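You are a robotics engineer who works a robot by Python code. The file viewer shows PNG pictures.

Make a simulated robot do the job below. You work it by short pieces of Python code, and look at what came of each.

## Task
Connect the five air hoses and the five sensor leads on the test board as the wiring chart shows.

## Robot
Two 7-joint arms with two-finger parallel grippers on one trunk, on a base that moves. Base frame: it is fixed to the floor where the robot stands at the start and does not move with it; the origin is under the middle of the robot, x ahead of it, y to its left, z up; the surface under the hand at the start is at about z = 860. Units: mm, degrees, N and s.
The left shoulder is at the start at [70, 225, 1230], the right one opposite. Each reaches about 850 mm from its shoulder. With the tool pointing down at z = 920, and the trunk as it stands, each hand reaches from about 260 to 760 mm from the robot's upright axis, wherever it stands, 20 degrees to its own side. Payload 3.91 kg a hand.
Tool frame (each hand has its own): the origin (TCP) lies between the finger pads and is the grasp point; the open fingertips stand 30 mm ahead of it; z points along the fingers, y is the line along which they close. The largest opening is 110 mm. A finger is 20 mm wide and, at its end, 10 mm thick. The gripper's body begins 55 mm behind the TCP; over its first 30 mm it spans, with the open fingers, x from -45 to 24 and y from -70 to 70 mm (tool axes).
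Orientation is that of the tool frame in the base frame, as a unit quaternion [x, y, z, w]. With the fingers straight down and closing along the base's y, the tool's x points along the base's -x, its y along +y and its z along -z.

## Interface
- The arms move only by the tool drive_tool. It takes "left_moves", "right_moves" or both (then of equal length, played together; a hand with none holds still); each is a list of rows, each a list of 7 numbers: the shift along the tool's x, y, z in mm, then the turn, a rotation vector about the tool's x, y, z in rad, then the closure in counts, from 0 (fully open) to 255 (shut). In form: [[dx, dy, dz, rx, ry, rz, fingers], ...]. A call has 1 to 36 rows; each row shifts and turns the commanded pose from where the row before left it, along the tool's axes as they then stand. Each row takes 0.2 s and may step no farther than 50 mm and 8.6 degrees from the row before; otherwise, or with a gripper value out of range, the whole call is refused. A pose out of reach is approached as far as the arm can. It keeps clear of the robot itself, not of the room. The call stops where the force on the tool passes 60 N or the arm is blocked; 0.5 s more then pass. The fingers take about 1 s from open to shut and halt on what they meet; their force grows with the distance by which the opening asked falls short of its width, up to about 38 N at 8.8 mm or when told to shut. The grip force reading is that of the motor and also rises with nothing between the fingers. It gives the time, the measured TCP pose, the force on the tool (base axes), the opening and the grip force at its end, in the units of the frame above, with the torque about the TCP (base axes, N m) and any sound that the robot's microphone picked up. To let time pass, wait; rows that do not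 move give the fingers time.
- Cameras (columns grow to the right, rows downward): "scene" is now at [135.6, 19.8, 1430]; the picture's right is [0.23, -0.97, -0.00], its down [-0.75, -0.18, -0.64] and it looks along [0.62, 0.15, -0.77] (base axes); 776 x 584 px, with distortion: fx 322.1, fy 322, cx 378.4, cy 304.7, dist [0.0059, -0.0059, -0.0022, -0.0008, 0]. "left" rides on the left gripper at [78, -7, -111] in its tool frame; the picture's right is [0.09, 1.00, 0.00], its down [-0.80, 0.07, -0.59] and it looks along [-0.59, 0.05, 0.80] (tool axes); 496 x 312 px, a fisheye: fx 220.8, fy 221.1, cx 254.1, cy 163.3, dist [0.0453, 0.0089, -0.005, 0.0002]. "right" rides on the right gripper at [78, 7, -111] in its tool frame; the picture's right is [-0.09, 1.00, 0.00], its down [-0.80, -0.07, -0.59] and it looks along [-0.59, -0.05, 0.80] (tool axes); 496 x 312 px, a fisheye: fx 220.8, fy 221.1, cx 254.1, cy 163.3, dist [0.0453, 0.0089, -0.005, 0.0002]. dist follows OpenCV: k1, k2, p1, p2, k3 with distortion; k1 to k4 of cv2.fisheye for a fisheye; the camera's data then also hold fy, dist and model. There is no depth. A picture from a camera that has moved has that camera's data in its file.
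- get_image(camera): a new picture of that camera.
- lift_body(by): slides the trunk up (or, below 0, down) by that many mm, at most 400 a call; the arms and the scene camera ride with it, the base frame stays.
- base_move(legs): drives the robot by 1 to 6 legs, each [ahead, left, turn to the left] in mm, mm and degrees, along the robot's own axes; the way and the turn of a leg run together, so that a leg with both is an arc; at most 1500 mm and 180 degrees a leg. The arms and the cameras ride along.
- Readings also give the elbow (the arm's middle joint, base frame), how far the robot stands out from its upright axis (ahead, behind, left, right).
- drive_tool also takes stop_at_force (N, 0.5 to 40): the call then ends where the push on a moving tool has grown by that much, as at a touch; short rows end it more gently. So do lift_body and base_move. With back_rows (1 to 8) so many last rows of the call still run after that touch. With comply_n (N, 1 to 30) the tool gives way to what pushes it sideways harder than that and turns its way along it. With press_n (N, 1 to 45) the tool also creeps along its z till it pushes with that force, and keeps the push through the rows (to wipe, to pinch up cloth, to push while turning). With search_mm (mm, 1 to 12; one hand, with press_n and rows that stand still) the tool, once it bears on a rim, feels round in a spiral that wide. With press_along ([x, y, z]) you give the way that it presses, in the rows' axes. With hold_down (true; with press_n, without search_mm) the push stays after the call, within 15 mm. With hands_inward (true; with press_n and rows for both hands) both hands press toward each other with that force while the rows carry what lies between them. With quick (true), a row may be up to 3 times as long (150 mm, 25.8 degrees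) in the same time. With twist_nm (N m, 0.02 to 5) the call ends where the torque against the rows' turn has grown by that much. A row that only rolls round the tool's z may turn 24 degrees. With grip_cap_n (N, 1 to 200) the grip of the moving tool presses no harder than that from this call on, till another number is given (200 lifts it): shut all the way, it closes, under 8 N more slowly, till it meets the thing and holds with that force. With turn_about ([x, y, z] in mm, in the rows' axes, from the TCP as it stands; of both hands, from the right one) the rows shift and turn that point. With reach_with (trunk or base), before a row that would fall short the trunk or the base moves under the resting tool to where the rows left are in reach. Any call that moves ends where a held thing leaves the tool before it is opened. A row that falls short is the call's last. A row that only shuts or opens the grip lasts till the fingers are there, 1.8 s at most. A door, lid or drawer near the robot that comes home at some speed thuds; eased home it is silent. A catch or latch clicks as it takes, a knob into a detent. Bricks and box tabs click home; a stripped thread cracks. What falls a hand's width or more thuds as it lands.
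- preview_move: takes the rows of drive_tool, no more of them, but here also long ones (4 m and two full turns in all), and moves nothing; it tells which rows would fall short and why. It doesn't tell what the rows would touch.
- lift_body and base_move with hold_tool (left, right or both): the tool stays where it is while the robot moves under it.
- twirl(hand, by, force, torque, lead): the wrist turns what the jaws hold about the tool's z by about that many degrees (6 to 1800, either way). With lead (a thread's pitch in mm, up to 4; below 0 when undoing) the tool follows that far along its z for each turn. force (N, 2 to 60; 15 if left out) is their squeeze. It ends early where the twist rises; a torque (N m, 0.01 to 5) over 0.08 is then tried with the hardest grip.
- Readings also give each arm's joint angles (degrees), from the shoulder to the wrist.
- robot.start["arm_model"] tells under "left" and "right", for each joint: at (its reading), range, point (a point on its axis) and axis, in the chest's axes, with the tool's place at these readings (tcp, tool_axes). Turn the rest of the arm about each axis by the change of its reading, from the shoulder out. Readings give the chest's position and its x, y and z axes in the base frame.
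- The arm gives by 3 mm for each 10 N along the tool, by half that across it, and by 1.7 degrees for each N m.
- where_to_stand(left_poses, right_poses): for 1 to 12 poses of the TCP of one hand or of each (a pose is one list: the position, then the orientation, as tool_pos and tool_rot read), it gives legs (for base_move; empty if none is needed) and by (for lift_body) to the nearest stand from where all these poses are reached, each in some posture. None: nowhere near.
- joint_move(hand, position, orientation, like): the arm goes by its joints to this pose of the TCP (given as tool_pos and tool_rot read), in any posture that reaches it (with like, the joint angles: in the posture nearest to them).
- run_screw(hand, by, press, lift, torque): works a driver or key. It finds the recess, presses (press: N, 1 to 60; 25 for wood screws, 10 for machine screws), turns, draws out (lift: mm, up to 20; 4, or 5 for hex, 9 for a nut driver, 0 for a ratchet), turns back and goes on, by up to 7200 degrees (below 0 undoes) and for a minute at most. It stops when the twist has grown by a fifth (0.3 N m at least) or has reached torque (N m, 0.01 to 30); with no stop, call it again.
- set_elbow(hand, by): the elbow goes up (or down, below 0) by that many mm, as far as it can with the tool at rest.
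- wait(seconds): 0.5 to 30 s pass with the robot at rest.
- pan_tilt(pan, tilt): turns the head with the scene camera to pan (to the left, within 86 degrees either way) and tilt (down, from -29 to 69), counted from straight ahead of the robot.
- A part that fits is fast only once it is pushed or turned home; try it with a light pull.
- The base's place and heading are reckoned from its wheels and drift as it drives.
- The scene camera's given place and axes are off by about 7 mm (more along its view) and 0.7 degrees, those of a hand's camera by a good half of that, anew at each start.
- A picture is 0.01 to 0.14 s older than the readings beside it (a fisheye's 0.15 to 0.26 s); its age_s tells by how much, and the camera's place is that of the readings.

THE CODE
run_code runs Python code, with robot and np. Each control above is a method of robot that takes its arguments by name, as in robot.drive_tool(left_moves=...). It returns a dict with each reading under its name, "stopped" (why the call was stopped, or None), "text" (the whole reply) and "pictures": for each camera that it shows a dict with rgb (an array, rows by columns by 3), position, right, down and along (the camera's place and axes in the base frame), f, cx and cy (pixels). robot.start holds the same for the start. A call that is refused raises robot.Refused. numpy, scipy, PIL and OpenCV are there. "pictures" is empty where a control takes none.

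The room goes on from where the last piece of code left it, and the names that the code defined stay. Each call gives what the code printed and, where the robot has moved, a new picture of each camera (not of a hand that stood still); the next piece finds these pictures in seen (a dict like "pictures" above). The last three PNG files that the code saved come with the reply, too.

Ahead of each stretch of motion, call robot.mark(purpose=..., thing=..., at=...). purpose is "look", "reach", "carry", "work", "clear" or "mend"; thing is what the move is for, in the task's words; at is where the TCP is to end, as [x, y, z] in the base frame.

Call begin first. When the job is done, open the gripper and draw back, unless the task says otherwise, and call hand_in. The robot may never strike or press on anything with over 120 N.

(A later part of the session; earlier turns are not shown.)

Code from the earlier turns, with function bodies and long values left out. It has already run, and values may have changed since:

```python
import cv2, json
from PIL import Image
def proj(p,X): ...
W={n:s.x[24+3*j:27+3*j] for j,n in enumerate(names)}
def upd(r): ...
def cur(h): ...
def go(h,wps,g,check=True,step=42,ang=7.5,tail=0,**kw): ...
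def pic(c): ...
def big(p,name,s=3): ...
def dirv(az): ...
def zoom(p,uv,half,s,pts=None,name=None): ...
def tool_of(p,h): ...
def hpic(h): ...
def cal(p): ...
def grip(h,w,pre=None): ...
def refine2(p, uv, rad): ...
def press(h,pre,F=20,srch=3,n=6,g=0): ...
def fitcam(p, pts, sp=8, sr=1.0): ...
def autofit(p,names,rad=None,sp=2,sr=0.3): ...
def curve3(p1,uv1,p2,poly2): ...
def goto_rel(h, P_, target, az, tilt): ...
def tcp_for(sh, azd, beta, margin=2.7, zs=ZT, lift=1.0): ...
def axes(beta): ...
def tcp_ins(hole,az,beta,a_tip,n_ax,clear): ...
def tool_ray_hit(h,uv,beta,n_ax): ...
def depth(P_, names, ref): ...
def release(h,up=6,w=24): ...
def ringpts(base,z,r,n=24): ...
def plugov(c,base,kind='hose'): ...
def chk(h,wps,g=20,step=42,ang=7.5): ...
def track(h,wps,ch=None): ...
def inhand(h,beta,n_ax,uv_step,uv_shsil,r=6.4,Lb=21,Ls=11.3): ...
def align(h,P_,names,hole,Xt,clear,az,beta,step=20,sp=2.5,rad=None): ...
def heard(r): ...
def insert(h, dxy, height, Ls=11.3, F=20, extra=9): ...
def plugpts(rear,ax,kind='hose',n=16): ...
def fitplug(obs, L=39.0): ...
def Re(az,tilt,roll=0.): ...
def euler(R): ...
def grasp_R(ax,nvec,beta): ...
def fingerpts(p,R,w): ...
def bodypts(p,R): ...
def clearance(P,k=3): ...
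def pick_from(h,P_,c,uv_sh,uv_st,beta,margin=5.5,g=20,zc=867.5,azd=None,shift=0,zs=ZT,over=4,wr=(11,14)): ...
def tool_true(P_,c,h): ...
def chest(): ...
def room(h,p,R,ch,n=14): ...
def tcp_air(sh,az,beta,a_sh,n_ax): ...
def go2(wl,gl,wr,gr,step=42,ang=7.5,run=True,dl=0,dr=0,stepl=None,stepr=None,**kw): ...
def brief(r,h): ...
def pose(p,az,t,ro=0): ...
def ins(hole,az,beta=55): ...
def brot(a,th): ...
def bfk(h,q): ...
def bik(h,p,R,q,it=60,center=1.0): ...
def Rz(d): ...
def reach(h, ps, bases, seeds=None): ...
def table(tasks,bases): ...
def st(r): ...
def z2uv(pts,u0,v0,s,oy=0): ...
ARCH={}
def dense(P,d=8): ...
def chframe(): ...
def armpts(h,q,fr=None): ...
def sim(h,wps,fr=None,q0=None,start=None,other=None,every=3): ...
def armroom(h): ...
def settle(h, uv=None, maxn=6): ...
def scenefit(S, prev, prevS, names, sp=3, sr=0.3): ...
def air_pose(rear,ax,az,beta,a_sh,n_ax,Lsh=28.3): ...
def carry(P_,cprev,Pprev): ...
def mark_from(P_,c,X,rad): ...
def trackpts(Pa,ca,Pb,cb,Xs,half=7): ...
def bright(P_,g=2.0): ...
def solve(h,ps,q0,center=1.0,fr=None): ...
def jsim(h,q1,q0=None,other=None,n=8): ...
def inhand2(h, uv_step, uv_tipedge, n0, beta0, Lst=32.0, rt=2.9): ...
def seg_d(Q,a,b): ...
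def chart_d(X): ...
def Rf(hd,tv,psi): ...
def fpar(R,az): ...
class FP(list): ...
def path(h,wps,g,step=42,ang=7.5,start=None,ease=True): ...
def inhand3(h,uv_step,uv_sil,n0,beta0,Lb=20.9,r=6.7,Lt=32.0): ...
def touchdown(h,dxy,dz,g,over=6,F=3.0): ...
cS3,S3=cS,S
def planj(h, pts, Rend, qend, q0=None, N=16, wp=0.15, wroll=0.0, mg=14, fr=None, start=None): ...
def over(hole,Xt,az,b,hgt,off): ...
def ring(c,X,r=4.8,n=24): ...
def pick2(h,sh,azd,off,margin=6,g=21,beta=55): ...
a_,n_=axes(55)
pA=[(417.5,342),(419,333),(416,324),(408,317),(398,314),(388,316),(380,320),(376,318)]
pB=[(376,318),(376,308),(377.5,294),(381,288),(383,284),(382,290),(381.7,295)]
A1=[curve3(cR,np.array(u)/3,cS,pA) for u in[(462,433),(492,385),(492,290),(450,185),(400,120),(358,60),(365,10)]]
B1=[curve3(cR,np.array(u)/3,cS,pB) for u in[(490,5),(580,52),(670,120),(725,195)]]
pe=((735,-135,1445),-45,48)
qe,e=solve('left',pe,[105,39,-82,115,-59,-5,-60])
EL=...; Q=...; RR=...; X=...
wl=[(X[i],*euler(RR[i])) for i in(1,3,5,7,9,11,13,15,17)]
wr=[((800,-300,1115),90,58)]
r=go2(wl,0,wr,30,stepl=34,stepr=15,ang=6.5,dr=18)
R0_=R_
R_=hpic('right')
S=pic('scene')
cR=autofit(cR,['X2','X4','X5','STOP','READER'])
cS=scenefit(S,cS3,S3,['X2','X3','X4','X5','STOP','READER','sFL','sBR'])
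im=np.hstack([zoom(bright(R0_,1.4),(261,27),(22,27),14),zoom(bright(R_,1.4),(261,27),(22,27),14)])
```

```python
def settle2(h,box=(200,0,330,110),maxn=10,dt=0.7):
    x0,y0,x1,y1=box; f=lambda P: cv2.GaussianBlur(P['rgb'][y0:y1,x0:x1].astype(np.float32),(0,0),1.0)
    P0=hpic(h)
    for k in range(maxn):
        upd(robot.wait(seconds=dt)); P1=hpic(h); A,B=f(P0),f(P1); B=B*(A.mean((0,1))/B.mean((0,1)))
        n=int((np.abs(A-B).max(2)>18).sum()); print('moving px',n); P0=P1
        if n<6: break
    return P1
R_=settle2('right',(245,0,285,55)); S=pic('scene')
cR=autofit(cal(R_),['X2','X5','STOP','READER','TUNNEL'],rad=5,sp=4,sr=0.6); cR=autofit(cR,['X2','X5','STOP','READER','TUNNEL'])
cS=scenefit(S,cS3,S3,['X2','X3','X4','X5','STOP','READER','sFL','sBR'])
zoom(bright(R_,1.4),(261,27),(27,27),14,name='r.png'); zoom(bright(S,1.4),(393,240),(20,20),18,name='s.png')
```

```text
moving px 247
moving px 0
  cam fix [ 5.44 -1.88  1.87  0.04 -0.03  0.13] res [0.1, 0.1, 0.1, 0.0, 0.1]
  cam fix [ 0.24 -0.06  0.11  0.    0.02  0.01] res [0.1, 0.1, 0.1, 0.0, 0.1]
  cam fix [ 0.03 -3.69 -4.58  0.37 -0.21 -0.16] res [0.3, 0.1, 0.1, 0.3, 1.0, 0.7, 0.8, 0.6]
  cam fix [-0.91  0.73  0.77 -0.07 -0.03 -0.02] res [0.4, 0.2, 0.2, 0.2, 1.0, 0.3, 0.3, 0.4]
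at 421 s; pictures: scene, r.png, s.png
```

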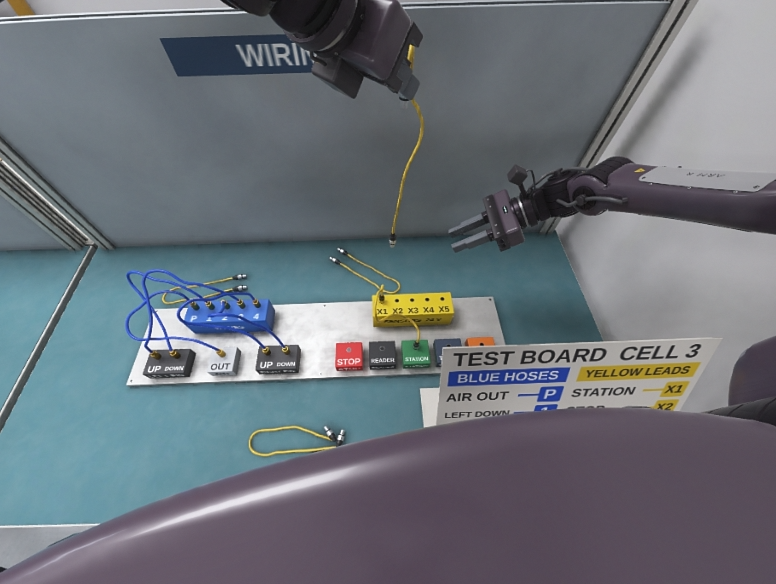

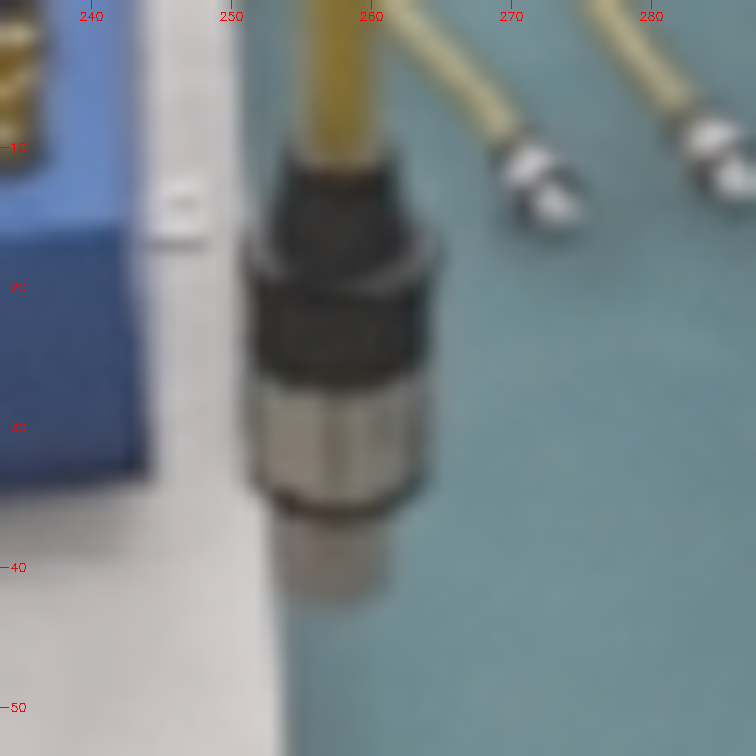

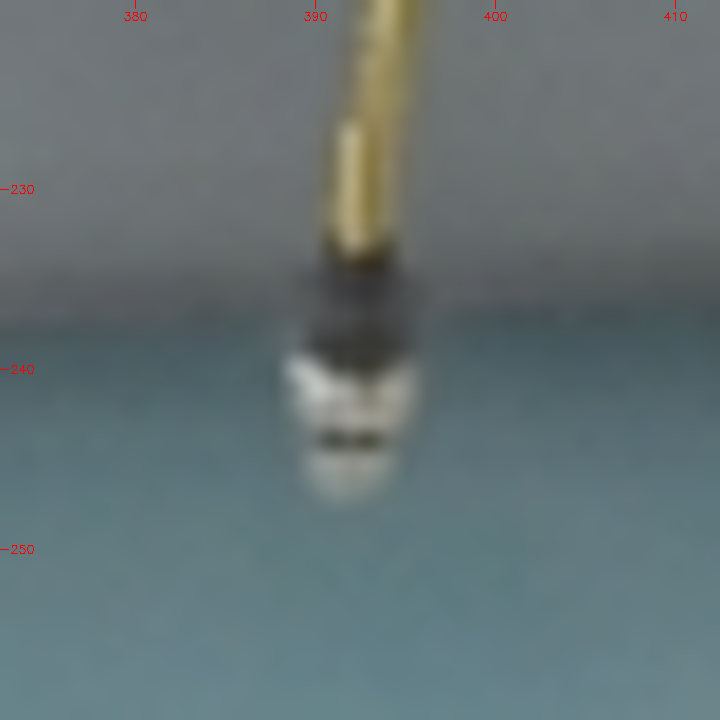

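```python
obs0=[(cR,0,257.8,10.4),(cR,7.3,257.8,17.3),(cR,27.5,257.5,33.7),(cR,38,257.2,41.2),(cS,0,392.4,233.0),(cS,38,391.9,245.7)]
rear,ax=fitplug(obs0); pp=plugpts(rear,ax,'lead')
p,e=air_pose(rear,ax,90,58,29.3,-20.5,Lsh=27.5); off=cur('right')[0]-tool_true(R_,cR,'right')[0]; print(p,e,off)
robot.mark(purpose='reach',thing='free plug of sensor lead STOP-X2',at=(p+off).round().tolist())
pg=p+off; back=-dirv(e[0])
r=go('right',[(pg+back*60+[0,0,2],*e),(pg+back*20,*e)],30,step=30,tail=1)
Rp,cRp=R_,cR
R_=hpic('right'); S=pic('scene'); cR=carry(R_,cRp,Rp); cR=autofit(cR,['X2','STOP','READER'],sp=2,sr=0.3)
cS=scenefit(S,cS3,S3,['X2','X3','X4','X5','STOP','READER','sFL','sBR'])
uv=proj(cR,rear+19*ax); zoom(bright(R_,1.4),uv,(30,30),14,pts=proj(cR,pp),name='r.png'); zoom(bright(S,1.4),(398,240),(25,20),16,pts=proj(cS,pp),name='s.png'); print(np.round(proj(cR,np.array([rear,rear+7.3*ax,rear+27.5*ax,rear+38*ax])),1))
```

```text
free length 37.0 rear [ 815.6 -155.2 1120. ] az 152.3 pitch -85.3 res [-0.1  0.3 -0.2 -0.1 -0.1 -0.   0.   0.4 -0.2 -0.9 -0.4 -0.3 -0. ]
[ 815.67139488 -175.78310909 1120.99296968] [np.float64(82.75584370858074), np.float64(59.9256224291203), np.float64(8.356249514943478)] [-5.67920999  0.99929364 -2.05804128]
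t=423.0 right p=[ 808.  -194.5 1117.9] az=82.7 tilt=59.5 roll=8.3 F=[0.1, -0.1, 0.7] w=30.9 gf=0.1 q=[87.7, 52.0, -117.7, 80.0, -12.3, 46.2, -115.7] elbow=[552.2, -526.7, 1404.4] stop=None
  cam fix [-0.64  0.66 -0.98 -0.04 -0.02  0.19] res [0.1, 0.8, 0.2]
  cam fix [ 0.63 -4.09 -4.95  0.41 -0.19 -0.19] res [0.4, 0.1, 0.1, 0.3, 1.0, 0.8, 0.7, 0.5]
  cam fix [ 0.06 -0.82 -0.52  0.06 -0.02  0.  ] res [0.4, 0.1, 0.1, 0.3, 1.2, 0.5, 0.4, 0.2]
[[253.5 105.6]
 [254.3 111.9]
 [256.3 126.8]
 [257.2 133.4]]
at 423 s; pictures: scene, right, r.png, s.png
```

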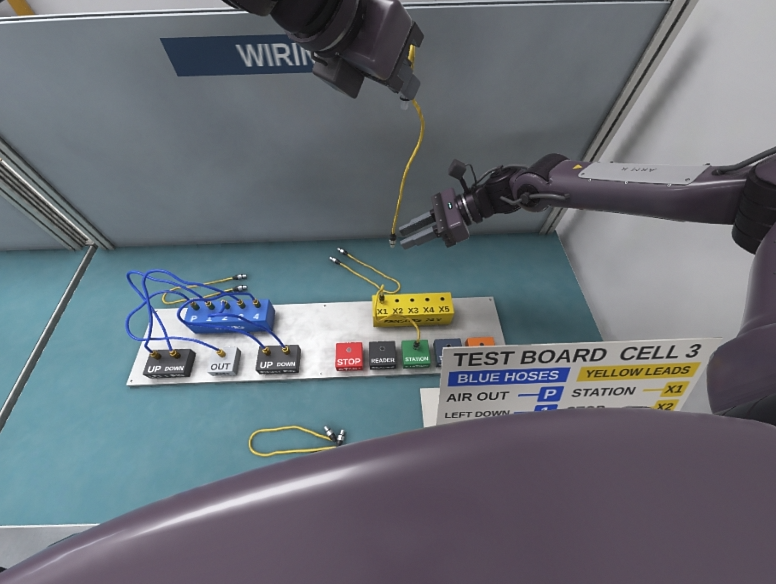

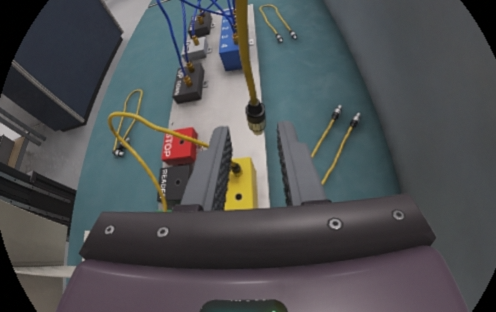

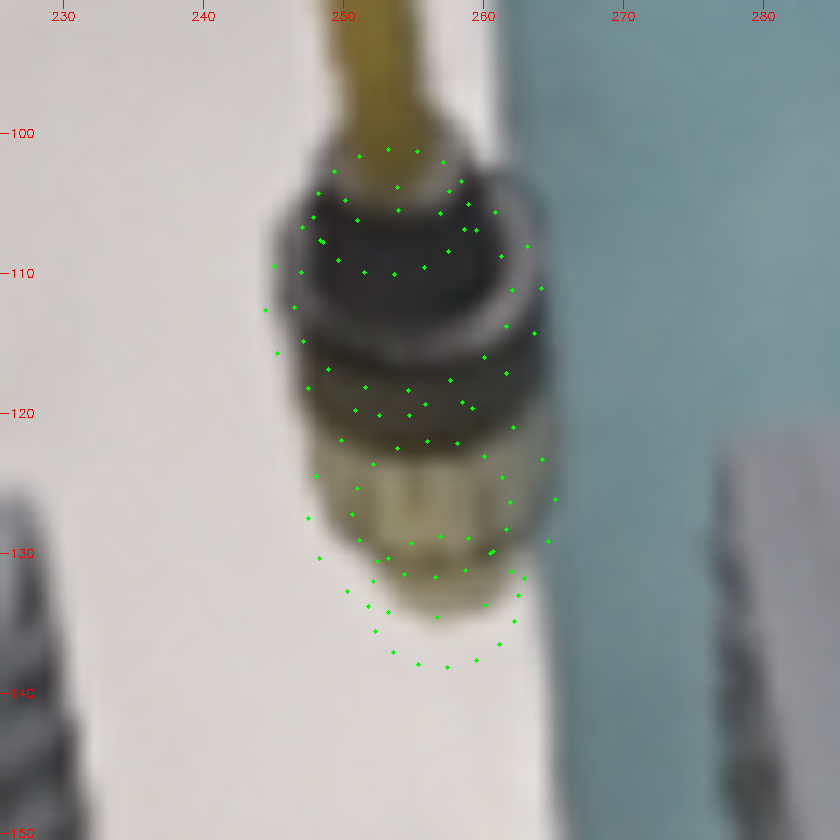

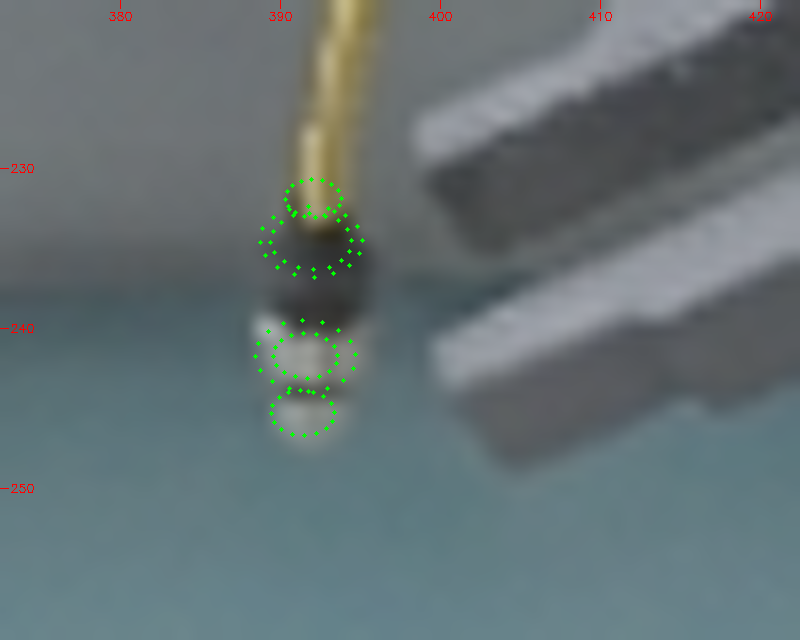

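```python
rear,ax=fitplug([(cR,0,253.6,102.2),(cR,7.3,254.6,108.5),(cR,27.5,256.3,123.5),(cR,38,257.2,130.1),obs0[0],obs0[3],(cS,0,392.4,233.0),(cS,38,391.9,245.7)])
p,e=air_pose(rear,ax,90,58,29.3,-20.5,Lsh=27.5); off=cur('right')[0]-tool_true(R_,cR,'right')[0]; print(p,e,off,p+off-cur('right')[0])
r=go('right',[(p+off,*e)],30,step=10)
r=grip('right',0)
Rp,cRp=R_,cR
R_=hpic('right'); S=pic('scene'); zoom(bright(R_,1.6),(255,145),(30,25),14,name='r.png'); zoom(bright(S,1.4),(398,240),(25,20),16,name='s.png')
```

```text
free length 37.0 rear [ 815.7 -152.4 1119.5] az 153.2 pitch -85.2 res [ 0.   0.5 -0.2  0.5  0.   0.6 -0.   0.7 -0.1 -0.7 -0.  -0.9 -1.7 -0.9
 -1.8 -0.2  0. ]
[ 815.80883022 -172.9843922  1120.518865  ] [np.float64(82.54997421968757), np.float64(59.88916026930553), np.float64(8.595970273296828)] [-6.24424759  1.05755347 -3.05272762] [ 1.56458263 22.57316127 -0.43386263]
t=424.2 right p=[ 808.5 -172.  1117.5] az=82.6 tilt=60.0 roll=8.6 F=[0.3, 0.0, 0.4] w=30.9 gf=0.0 q=[86.4, 49.7, -116.2, 79.7, -11.5, 44.5, -114.3] elbow=[559.0, -515.4, 1400.1] stop=None
t=425.0 right p=[ 809.3 -172.2 1117. ] az=82.3 tilt=60.1 roll=8.8 F=[0.0, 0.2, 0.8] w=12.5 gf=37.7 q=[86.3, 49.5, -116.1, 79.5, -11.4, 44.7, -114.2] elbow=[561.4, -515.6, 1398.5] stop=None
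at 425 s; pictures: scene, right, r.png, s.png
```

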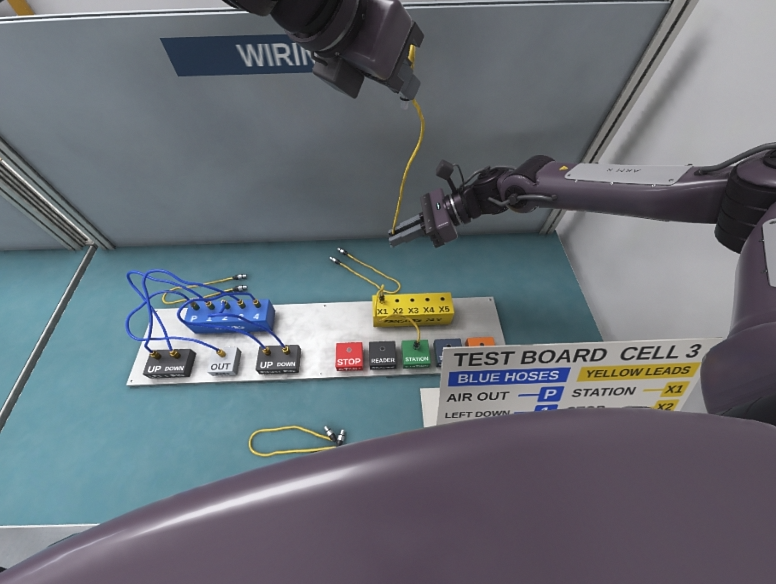

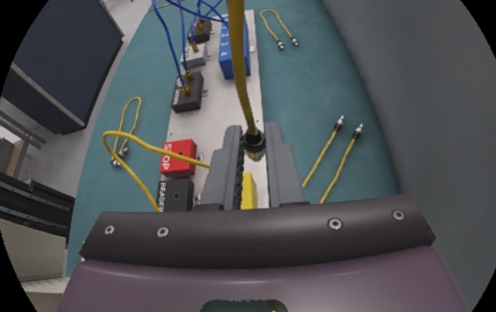

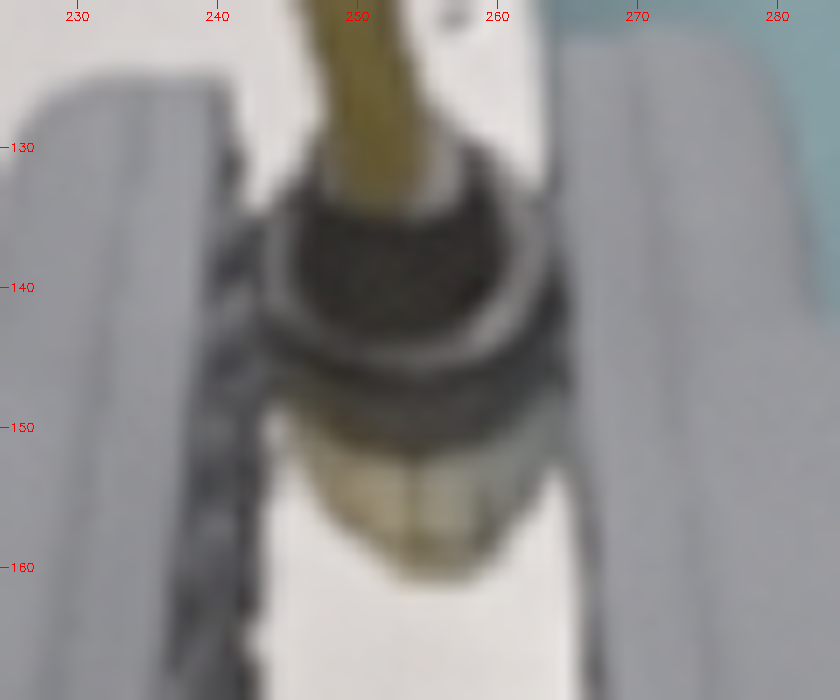

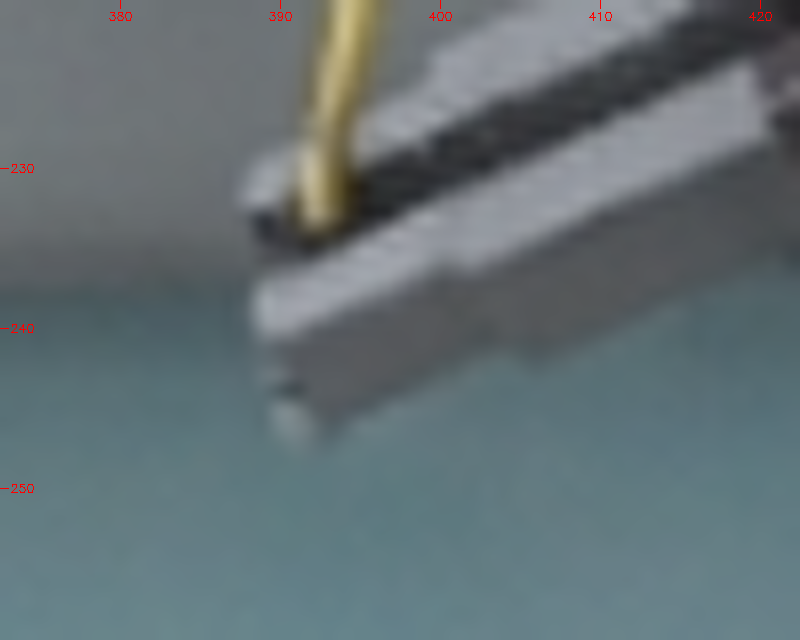

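```python
XtR,bR=inhand2('right',(253.3,137.6),(255.9,161.4),-20.5,58,Lst=30.7,rt=4.3); print(XtR)
offR=np.array([-3.4,1.4,-1.8])
pr=over('X2',XtR,90,bR,9,offR); print(pr)
wl=[((715,-100,1275),-45,50)]
wr=[((pr[0]+14,pr[1]-2,pr[2]+60),88,bR,2),(pr,90,bR)]
Qr=sim('right',wr); Ql=sim('left',wl,other=armpts('right',Qr[-1]))
robot.mark(purpose='carry',thing='sensor lead plug to X2',at=pr.round().tolist())
r=go2(wl,0,wr,0,stepl=26,stepr=22)
upd(robot.wait(seconds=0.5))
R_=hpic('right'); S=pic('scene'); big(bright(R_,1.3),'r2.png',3); zoom(bright(R_,1.6),(258,165),(40,45),9,name='r.png'); zoom(bright(S,1.4),(398,295),(30,25),14,name='s.png')
```

```text
beta 57.5 step a 9.4 n -20.4 y [ 0.1 -0.2]
[-22.80982475  -0.20824957  38.74222504]
[ 761.00107686 -182.65585619  980.04942522]
2 [ 773. -185. 1032.] [  74.   51. -112.   81.  -12.   37. -126.] err 0.0 elb [ 554. -523. 1356.] chart 104 wall 190 hoses 27 other nan
4 [ 761. -183.  980.] [  66.   48. -110.   75.   -9.   37. -130.] err 0.0 elb [ 554. -510. 1325.] chart 77 wall 202 hoses 25 other nan
2 [ 724. -119. 1358.] [105.  31. -85. 110. -54.  -6. -61.] err 0.0 elb [ 481.  286. 1493.] chart 236 wall 274 hoses 256 other 223.0
5 [ 715. -100. 1275.] [ 95.  37. -90. 116. -45. -15. -70.] err 0.0 elb [ 470.  312. 1442.] chart 182 wall 283 hoses 172 other 164.0
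8 every row is in reach
t=427.1 left p=[ 714.1  -98.3 1273.1] az=-44.8 tilt=49.8 roll=-0.1 F=[-0.8, -0.2, -0.3] w=12.4 gf=38.0 q=[94.5, 37.4, -89.1, 116.1, -45.3, -14.9, -70.5] elbow=[461.0, 313.3, 1439.2] stop=None
t=427.1 right p=[ 760.7 -182.5  982.2] az=89.7 tilt=57.4 roll=-0.1 F=[-0.2, -0.5, 0.8] w=12.5 gf=38.0 q=[71.1, 46.4, -119.0, 75.4, -1.1, 37.2, -124.1] elbow=[557.0, -502.8, 1341.7] stop=None
at 428 s; pictures: scene, right, left, r2.png, r.png, s.png
```

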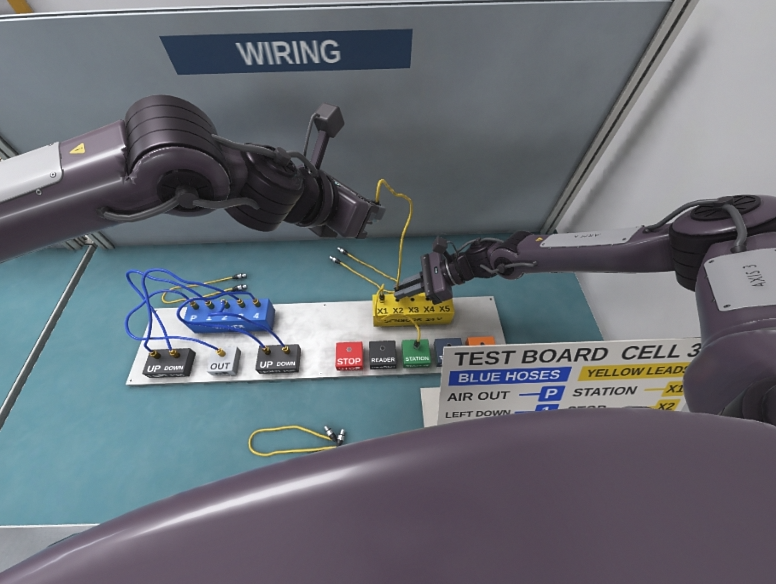

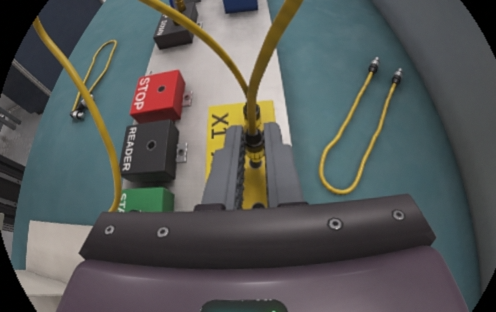

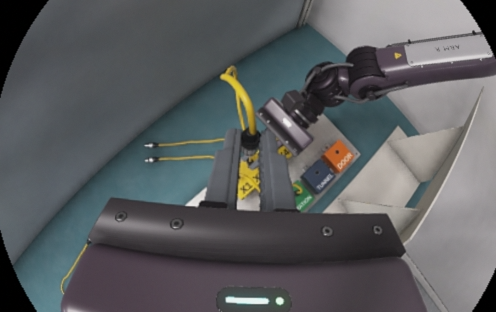

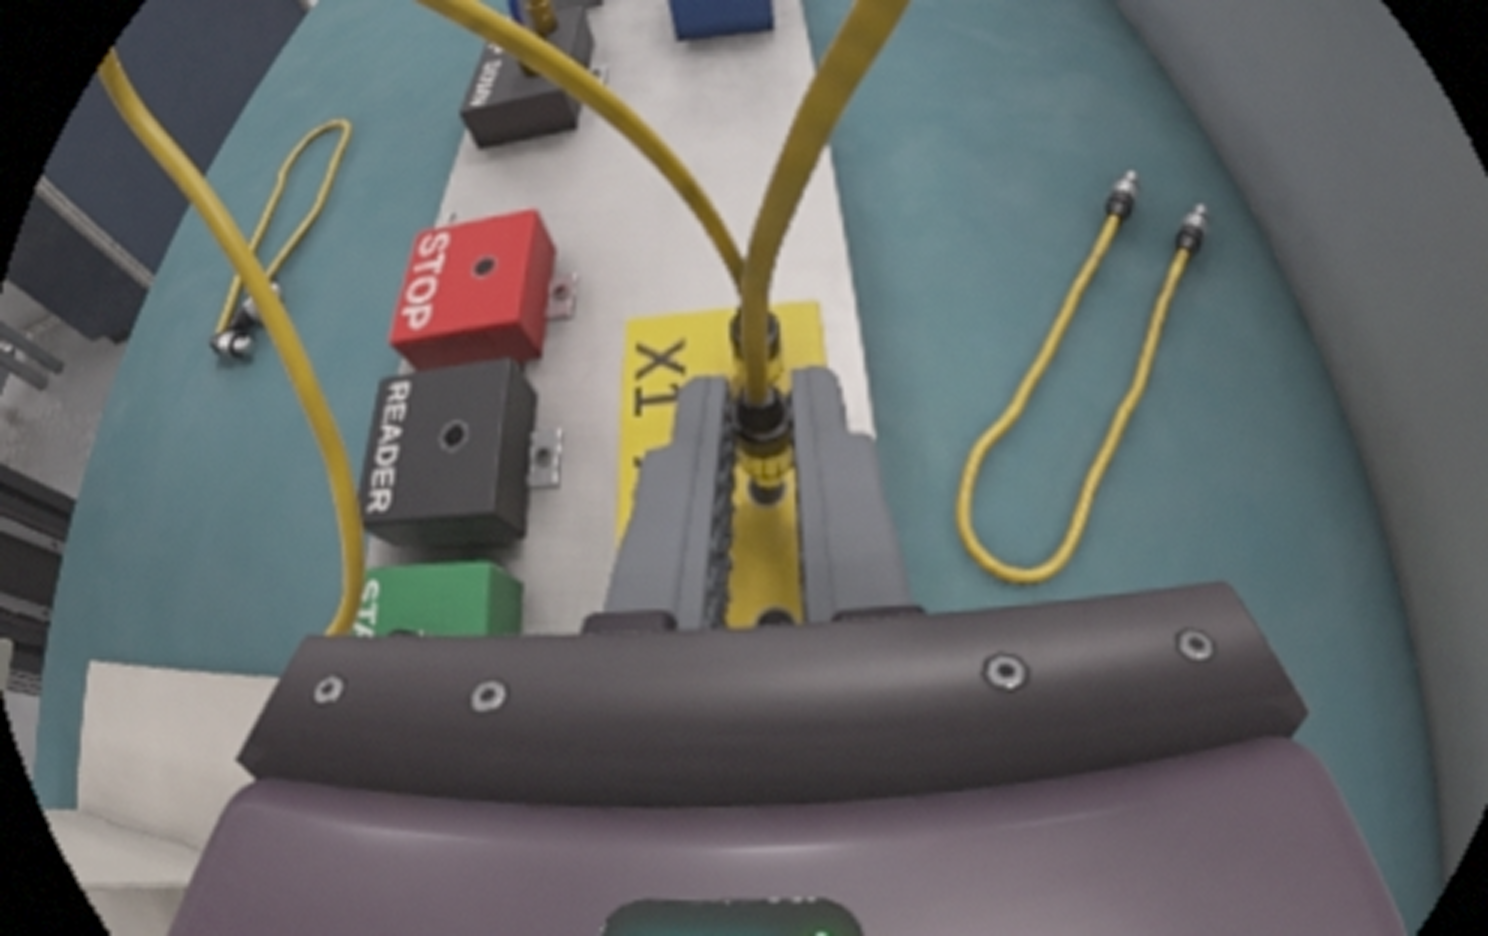

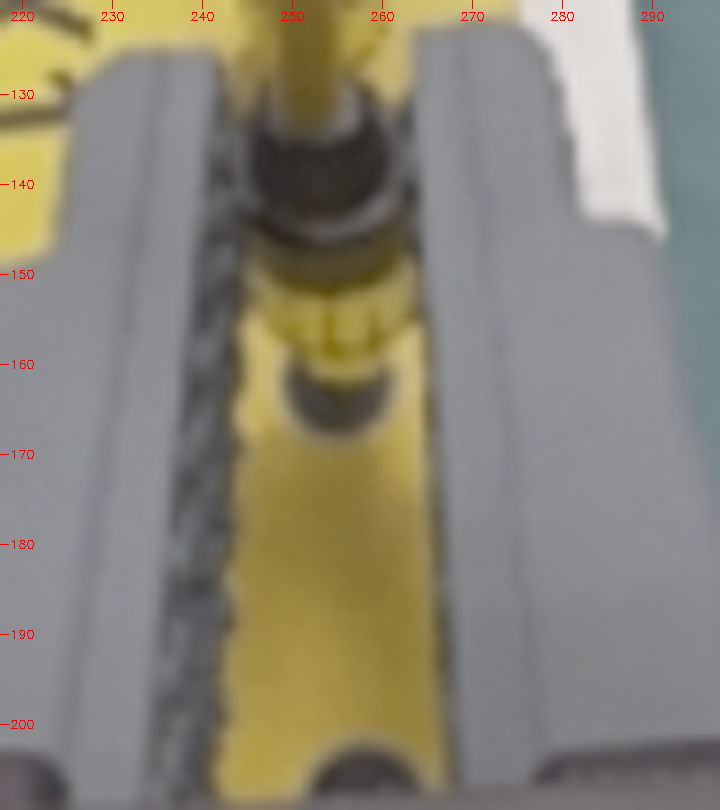

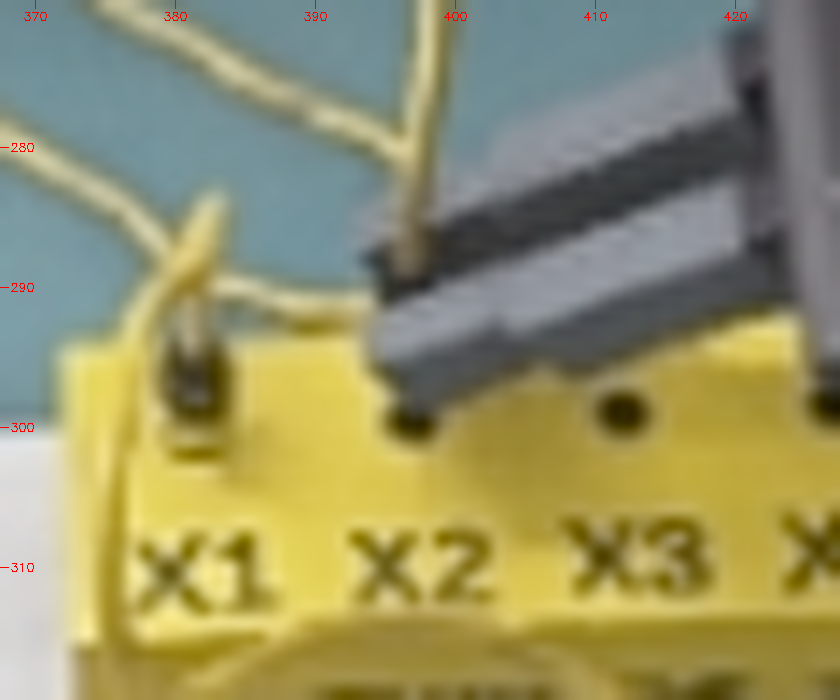

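```python
pts=[(W[n],*refine2(R_,uv_,rr)) for n,uv_,rr in(('STOP',(161,89),6),('READER',(151,145),7))]
cR=fitcam(cal(R_),pts+[(W['X2'],255.1,162.4)]*2+[(W['X3'],258.2,209.0)],6,0.4)
XtR,bR=inhand2('right',(253.3,137.5),(255.7,161.7),-20.5,58,Lst=30.7,rt=4.3)
pT,RT=tool_true(R_,cR,'right'); tip=pT+RT@XtR; d=W['X2']-tip; print('tip',tip,'hole - tip',d, 'off',cur('right')[0]-pT)
zoom(bright(R_,1.6),(258,178),(35,38),11,pts=np.vstack([ring(cR,W['X2']),ring(cR,W['X3']),ring(cR,tip,4.3)]),name='r.png')
```

```text
cam fix [ 3.96 -1.53  1.59 -0.01 -0.21  0.19] res [0.2, 0.5, 0.1, 0.1, 0.2]
beta 58.0 step a 9.0 n -20.5 y [ 0.1 -0.3]
tip [ 765.58992037 -163.37024991  944.19101995] hole - tip [ -1.39709308  -0.26645499 -11.39538814] off [-4.68882463  1.24569745 -1.94949339]
at 428 s; pictures: r.png
```

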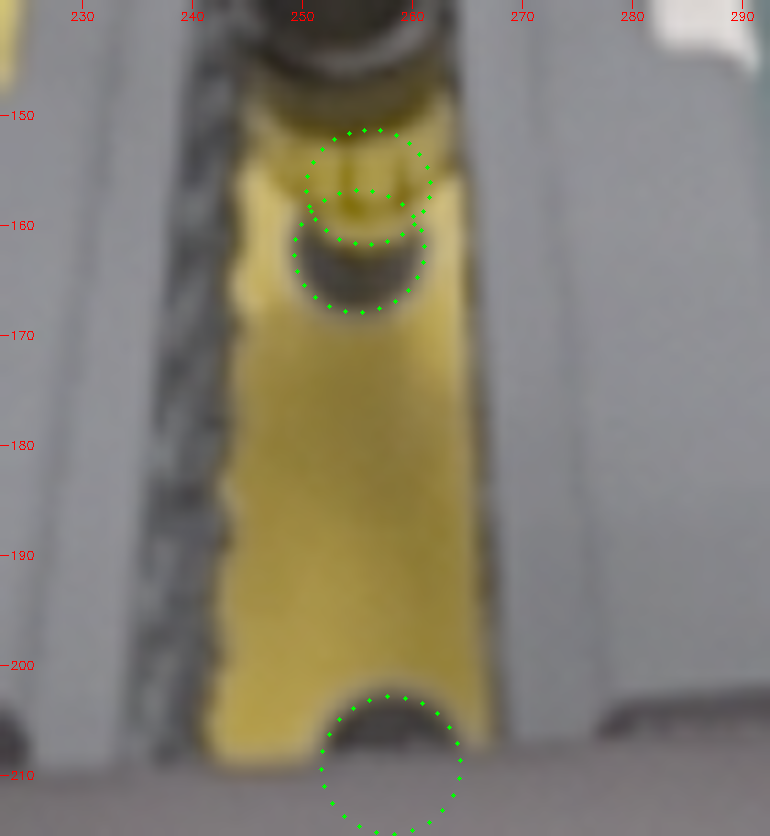

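```python
robot.mark(purpose='work',thing='sensor lead plug into X2',at=(cur('right')[0]+[-1.4,-0.3,-21]).round().tolist())
ok=insert('right',(-1.3,-0.3),11.2,Ls=10.5); print(ok)
L=hpic('left'); R_=hpic('right'); S=pic('scene'); zoom(bright(R_,1.6),(255,155),(40,35),10,name='r.png'); zoom(bright(L,1.8),(250,148),(30,27),14,name='l.png'); zoom(bright(S,1.6),(372,215),(22,20),20,name='s.png')
```

```text
t=430.1 right p=[ 759.2 -182.9  965.9] az=89.4 tilt=57.8 roll=0.4 F=[-0.9, 0.1, 0.2] w=12.5 gf=37.4 q=[68.7, 44.8, -118.5, 72.2, 0.1, 38.4, -124.3] elbow=[556.2, -500.6, 1329.4] stop=stopped in row 10 (right hand): the force on the tool changed by as much as was asked; the commanded pose now lies on the row's line, as far along as the tool got
   > stopped in row 10 (right hand): the force on the tool changed by as much as was asked; the commanded pose now lies on the row's line, as far along as the tool got
tip depth 5.1
t=432.5 right p=[ 759.5 -183.   960.8] az=89.7 tilt=58.0 roll=0.7 F=[-1.7, -1.8, 1.9] w=12.5 gf=38.5 q=[67.7, 43.8, -118.3, 70.3, 0.6, 39.7, -124.5] elbow=[558.5, -497.2, 1323.3] stop=stopped in row 9 (right hand): the force on the tool changed by as much as was asked; the commanded pose now lies on the row's line, as far along as the tool got
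   > heard: snap
   > stopped in row 9 (right hand): the force on the tool changed by as much as was asked; the commanded pose now lies on the row's line, as far along as the tool got
tip depth 10.2
True
at 432 s; pictures: scene, right, r.png, l.png, s.png
```

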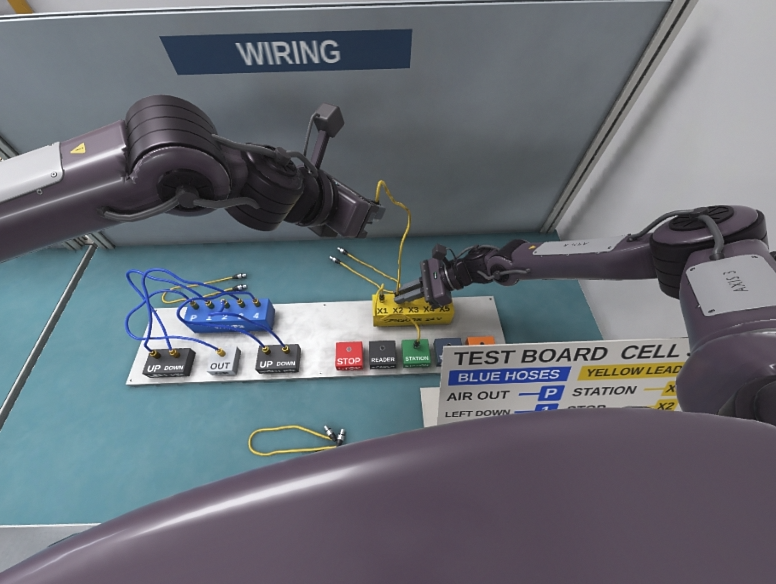

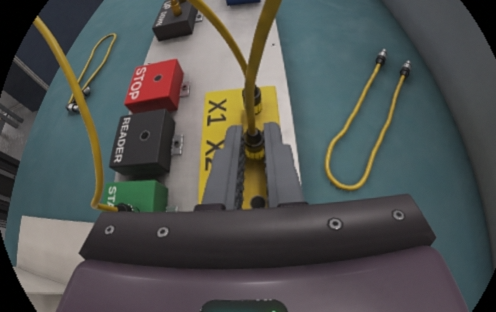

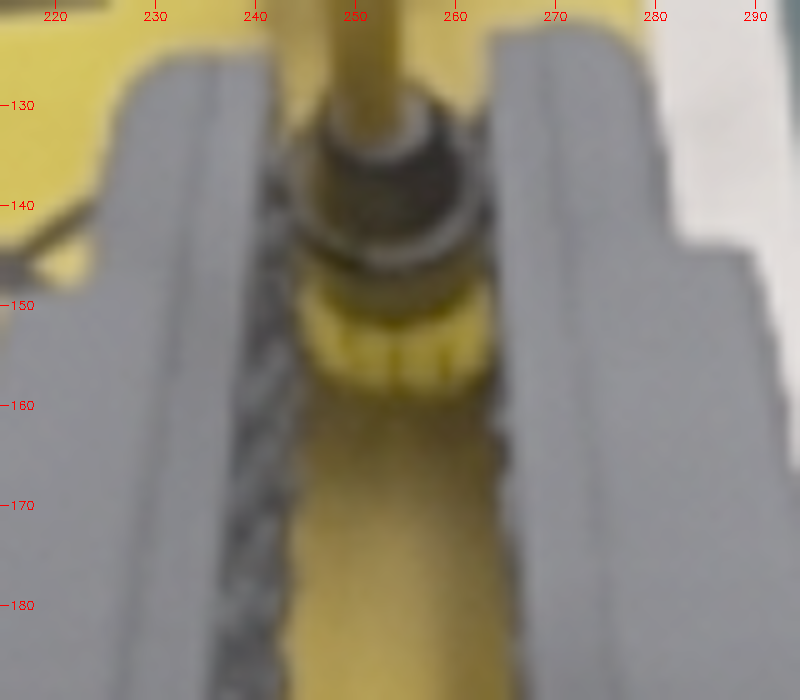

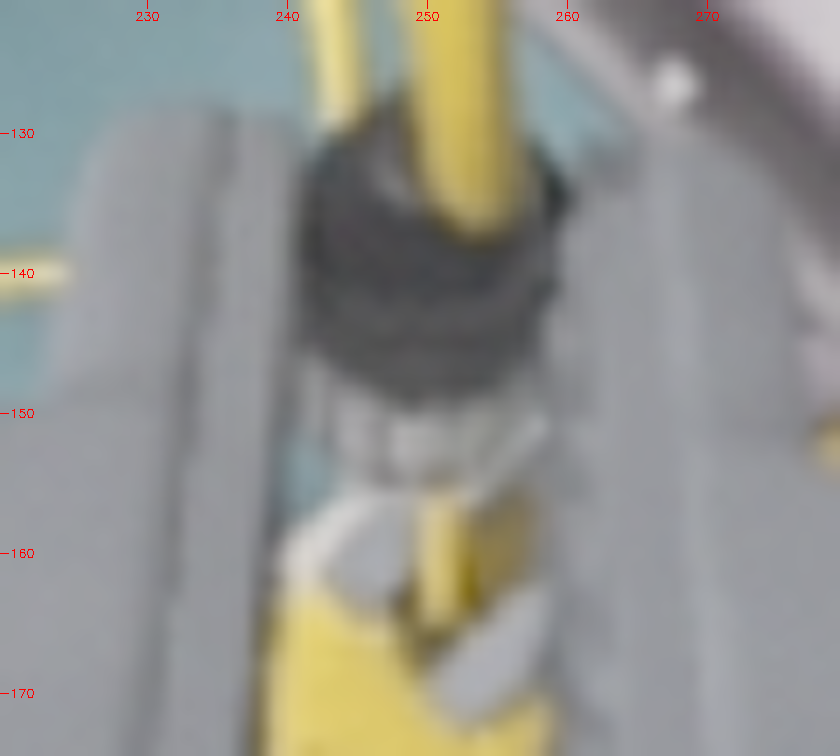

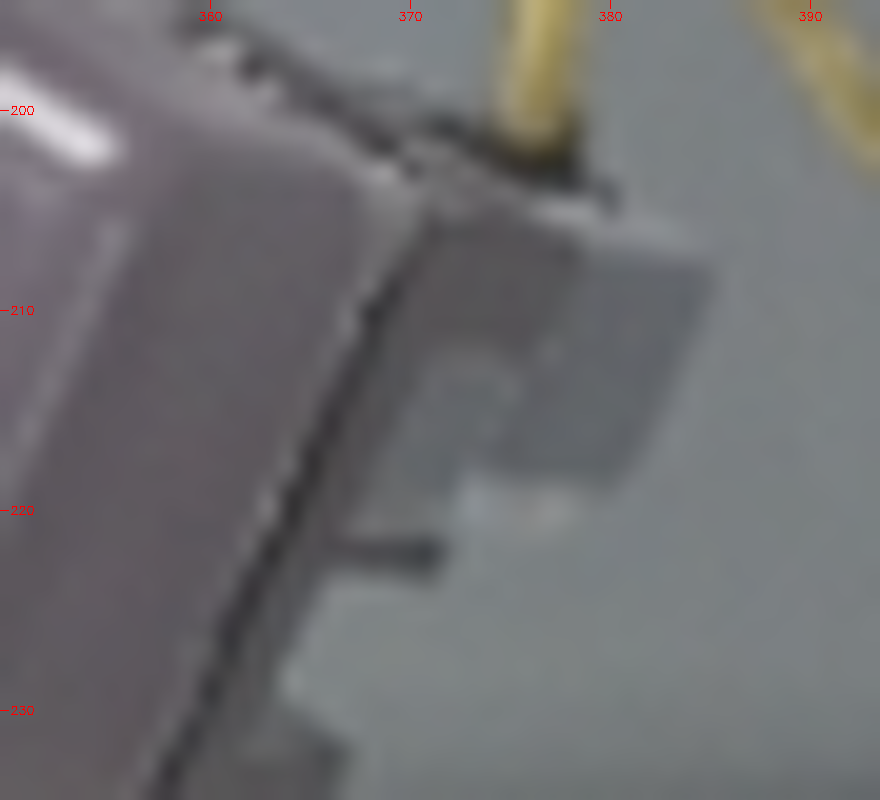

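```python
cS=scenefit(S,cS3,S3,['STOP','READER','sFL','sBR'])
pT,RT=cur('left'); pT=pT+[4,0,-1]
fc=proj(cS,fingerpts(pT,RT,12.4)); print(np.round(fc[[0,1,2,3,4,5,36,37,38,39,40,41]],1))
for n0 in(-23,-24,-25,-26):
    Xt,b=inhand3('left',(250.5,136.2),(248.5,155.5),n0,55,Lb=20.2,r=6.7,Lt=30.7); a_,n_=axes(b); rg=proj(cS,pT+plugpts(Xt-38*a_,a_,'lead')[-16:]@RT.T); print(n0,np.round([rg[:,0].mean(),rg[:,1].max()],1))
```

```text
cam fix [-0.9  -0.92 -2.95  0.27 -0.21 -0.62] res [1.0, 0.5, 0.4, 0.7]
  cam fix [-0.16 -1.04 -0.26 -0.01  0.11  0.19] res [0.1, 0.5, 0.1, 0.1]
[[365.8 212.2]
 [361.2 209.1]
 [368.1 206.9]
 [363.3 203.9]
 [370.3 201.6]
 [365.6 198.6]
 [371.4 215.8]
 [376.2 219. ]
 [373.7 210.6]
 [378.6 213.7]
 [376.1 205.3]
 [381.  208.4]]
beta 54.25 step a 7.9 n -22.9 tip px [248.2 152.1]
-23 [370.4 221.4]
beta 55.0 step a 9.7 n -24.0 tip px [248.2 152.4]
-24 [370.6 222.2]
beta 55.75 step a 11.4 n -25.2 tip px [248.2 152.6]
-25 [370.9 223. ]
beta 56.25 step a 13.3 n -26.3 tip px [248.2 152.7]
-26 [371.2 223.8]
at 432 s; pictures: none, as the robot has not moved
```

```python
XtL,bL=inhand3('left',(250.5,136.2),(248.5,155.5),-24,55,Lb=20.2,r=6.7,Lt=30.7); offL=np.array([-5.3,1.0,-0.5])
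pl=over('STOP',XtL,-50,bL,9,offL); print(pl)
wl=[((655,-35,1170),-48,53),(pl+[0,0,60],-50,bL),(pl,-50,bL)]
p,R=cur('right'); wr=[(p-45*R[:,2]+[0,0,6],90,58),((770,-290,1050),90,58)]
Qr=sim('right',wr); Ql=sim('left',wl,other=armpts('right',Qr[-1]))
robot.mark(purpose='clear',thing='sensor lead plug in X2',at=[770,-290,1050])
release('right',up=1,w=30)
robot.mark(purpose='carry',thing='sensor lead plug to STOP',at=pl.round().tolist())
r=go2(wl,0,wr,30,stepl=30,stepr=25,dl=1); upd(robot.wait(seconds=0.5))
L=hpic('left'); R_=hpic('right'); S=pic('scene'); big(bright(L,1.3),'l2.png',3); zoom(bright(L,1.6),(250,150),(35,30),12,name='l.png'); big(bright(R_,1.3),'r.png',3)
```

```text
beta 55.0 step a 9.7 n -24.0 tip px [248.2 152.4]
[628.24066916 -23.07993927 951.59002235]
2 [ 762. -252. 1017.] [  73.   57. -114.   79.  -11.   44. -131.] err 0.0 elb [ 531. -549. 1357.] chart 78 wall 201 hoses 84 other nan
4 [ 770. -290. 1050.] [  77.   63. -113.   80.  -18.   48. -135.] err 0.0 elb [ 516. -567. 1374.] chart 60 wall 193 hoses 121 other nan
2 [ 667.  -45. 1202.] [ 82.  54. -93. 126. -32. -18. -88.] err 0.0 elb [ 398.  366. 1390.] chart 178 wall 330 hoses 104 other 248.0
5 [ 636.  -26. 1089.] [  63.   59.  -99.  122.  -11.  -16. -114.] err 0.0 elb [ 359.  373. 1336.] chart 172 wall 362 hoses 45 other 232.0
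8 [628. -23. 970.] [  49.   50. -102.  104.    3.   -8. -127.] err 0.0 elb [ 363.  347. 1278.] chart 194 wall 369 hoses 44 other 249.0
9 [628. -23. 952.] [  47.   49. -102.  101.    4.   -7. -128.] err 0.0 elb [ 364.  340. 1268.] chart 188 wall 369 hoses 39 other 256.0
t=433.3 right p=[ 760.8 -181.9  961.1] az=89.9 tilt=57.4 roll=-0.1 F=[0.4, -0.8, 0.3] w=30.2 gf=0.0 q=[68.0, 44.3, -118.4, 71.5, 0.5, 38.2, -124.7] elbow=[558.0, -496.4, 1325.4] stop=None
14 every row is in reach
t=436.6 left p=[628.  -24.  950.7] az=-49.8 tilt=55.0 roll=-0.1 F=[0.3, 0.5, 0.2] w=12.4 gf=37.8 q=[53.4, 46.6, -111.2, 100.2, 9.0, -7.1, -124.1] elbow=[381.4, 340.6, 1285.1] stop=None
t=436.6 right p=[ 768.1 -291.5 1049.1] az=89.8 tilt=57.8 roll=0.4 F=[0.7, -0.4, 0.3] w=30.2 gf=0.0 q=[82.9, 61.1, -123.6, 80.0, -8.8, 49.0, -128.9] elbow=[516.7, -561.8, 1393.5] stop=None
at 437 s; pictures: scene, right, left, l2.png, l.png, r.png
```

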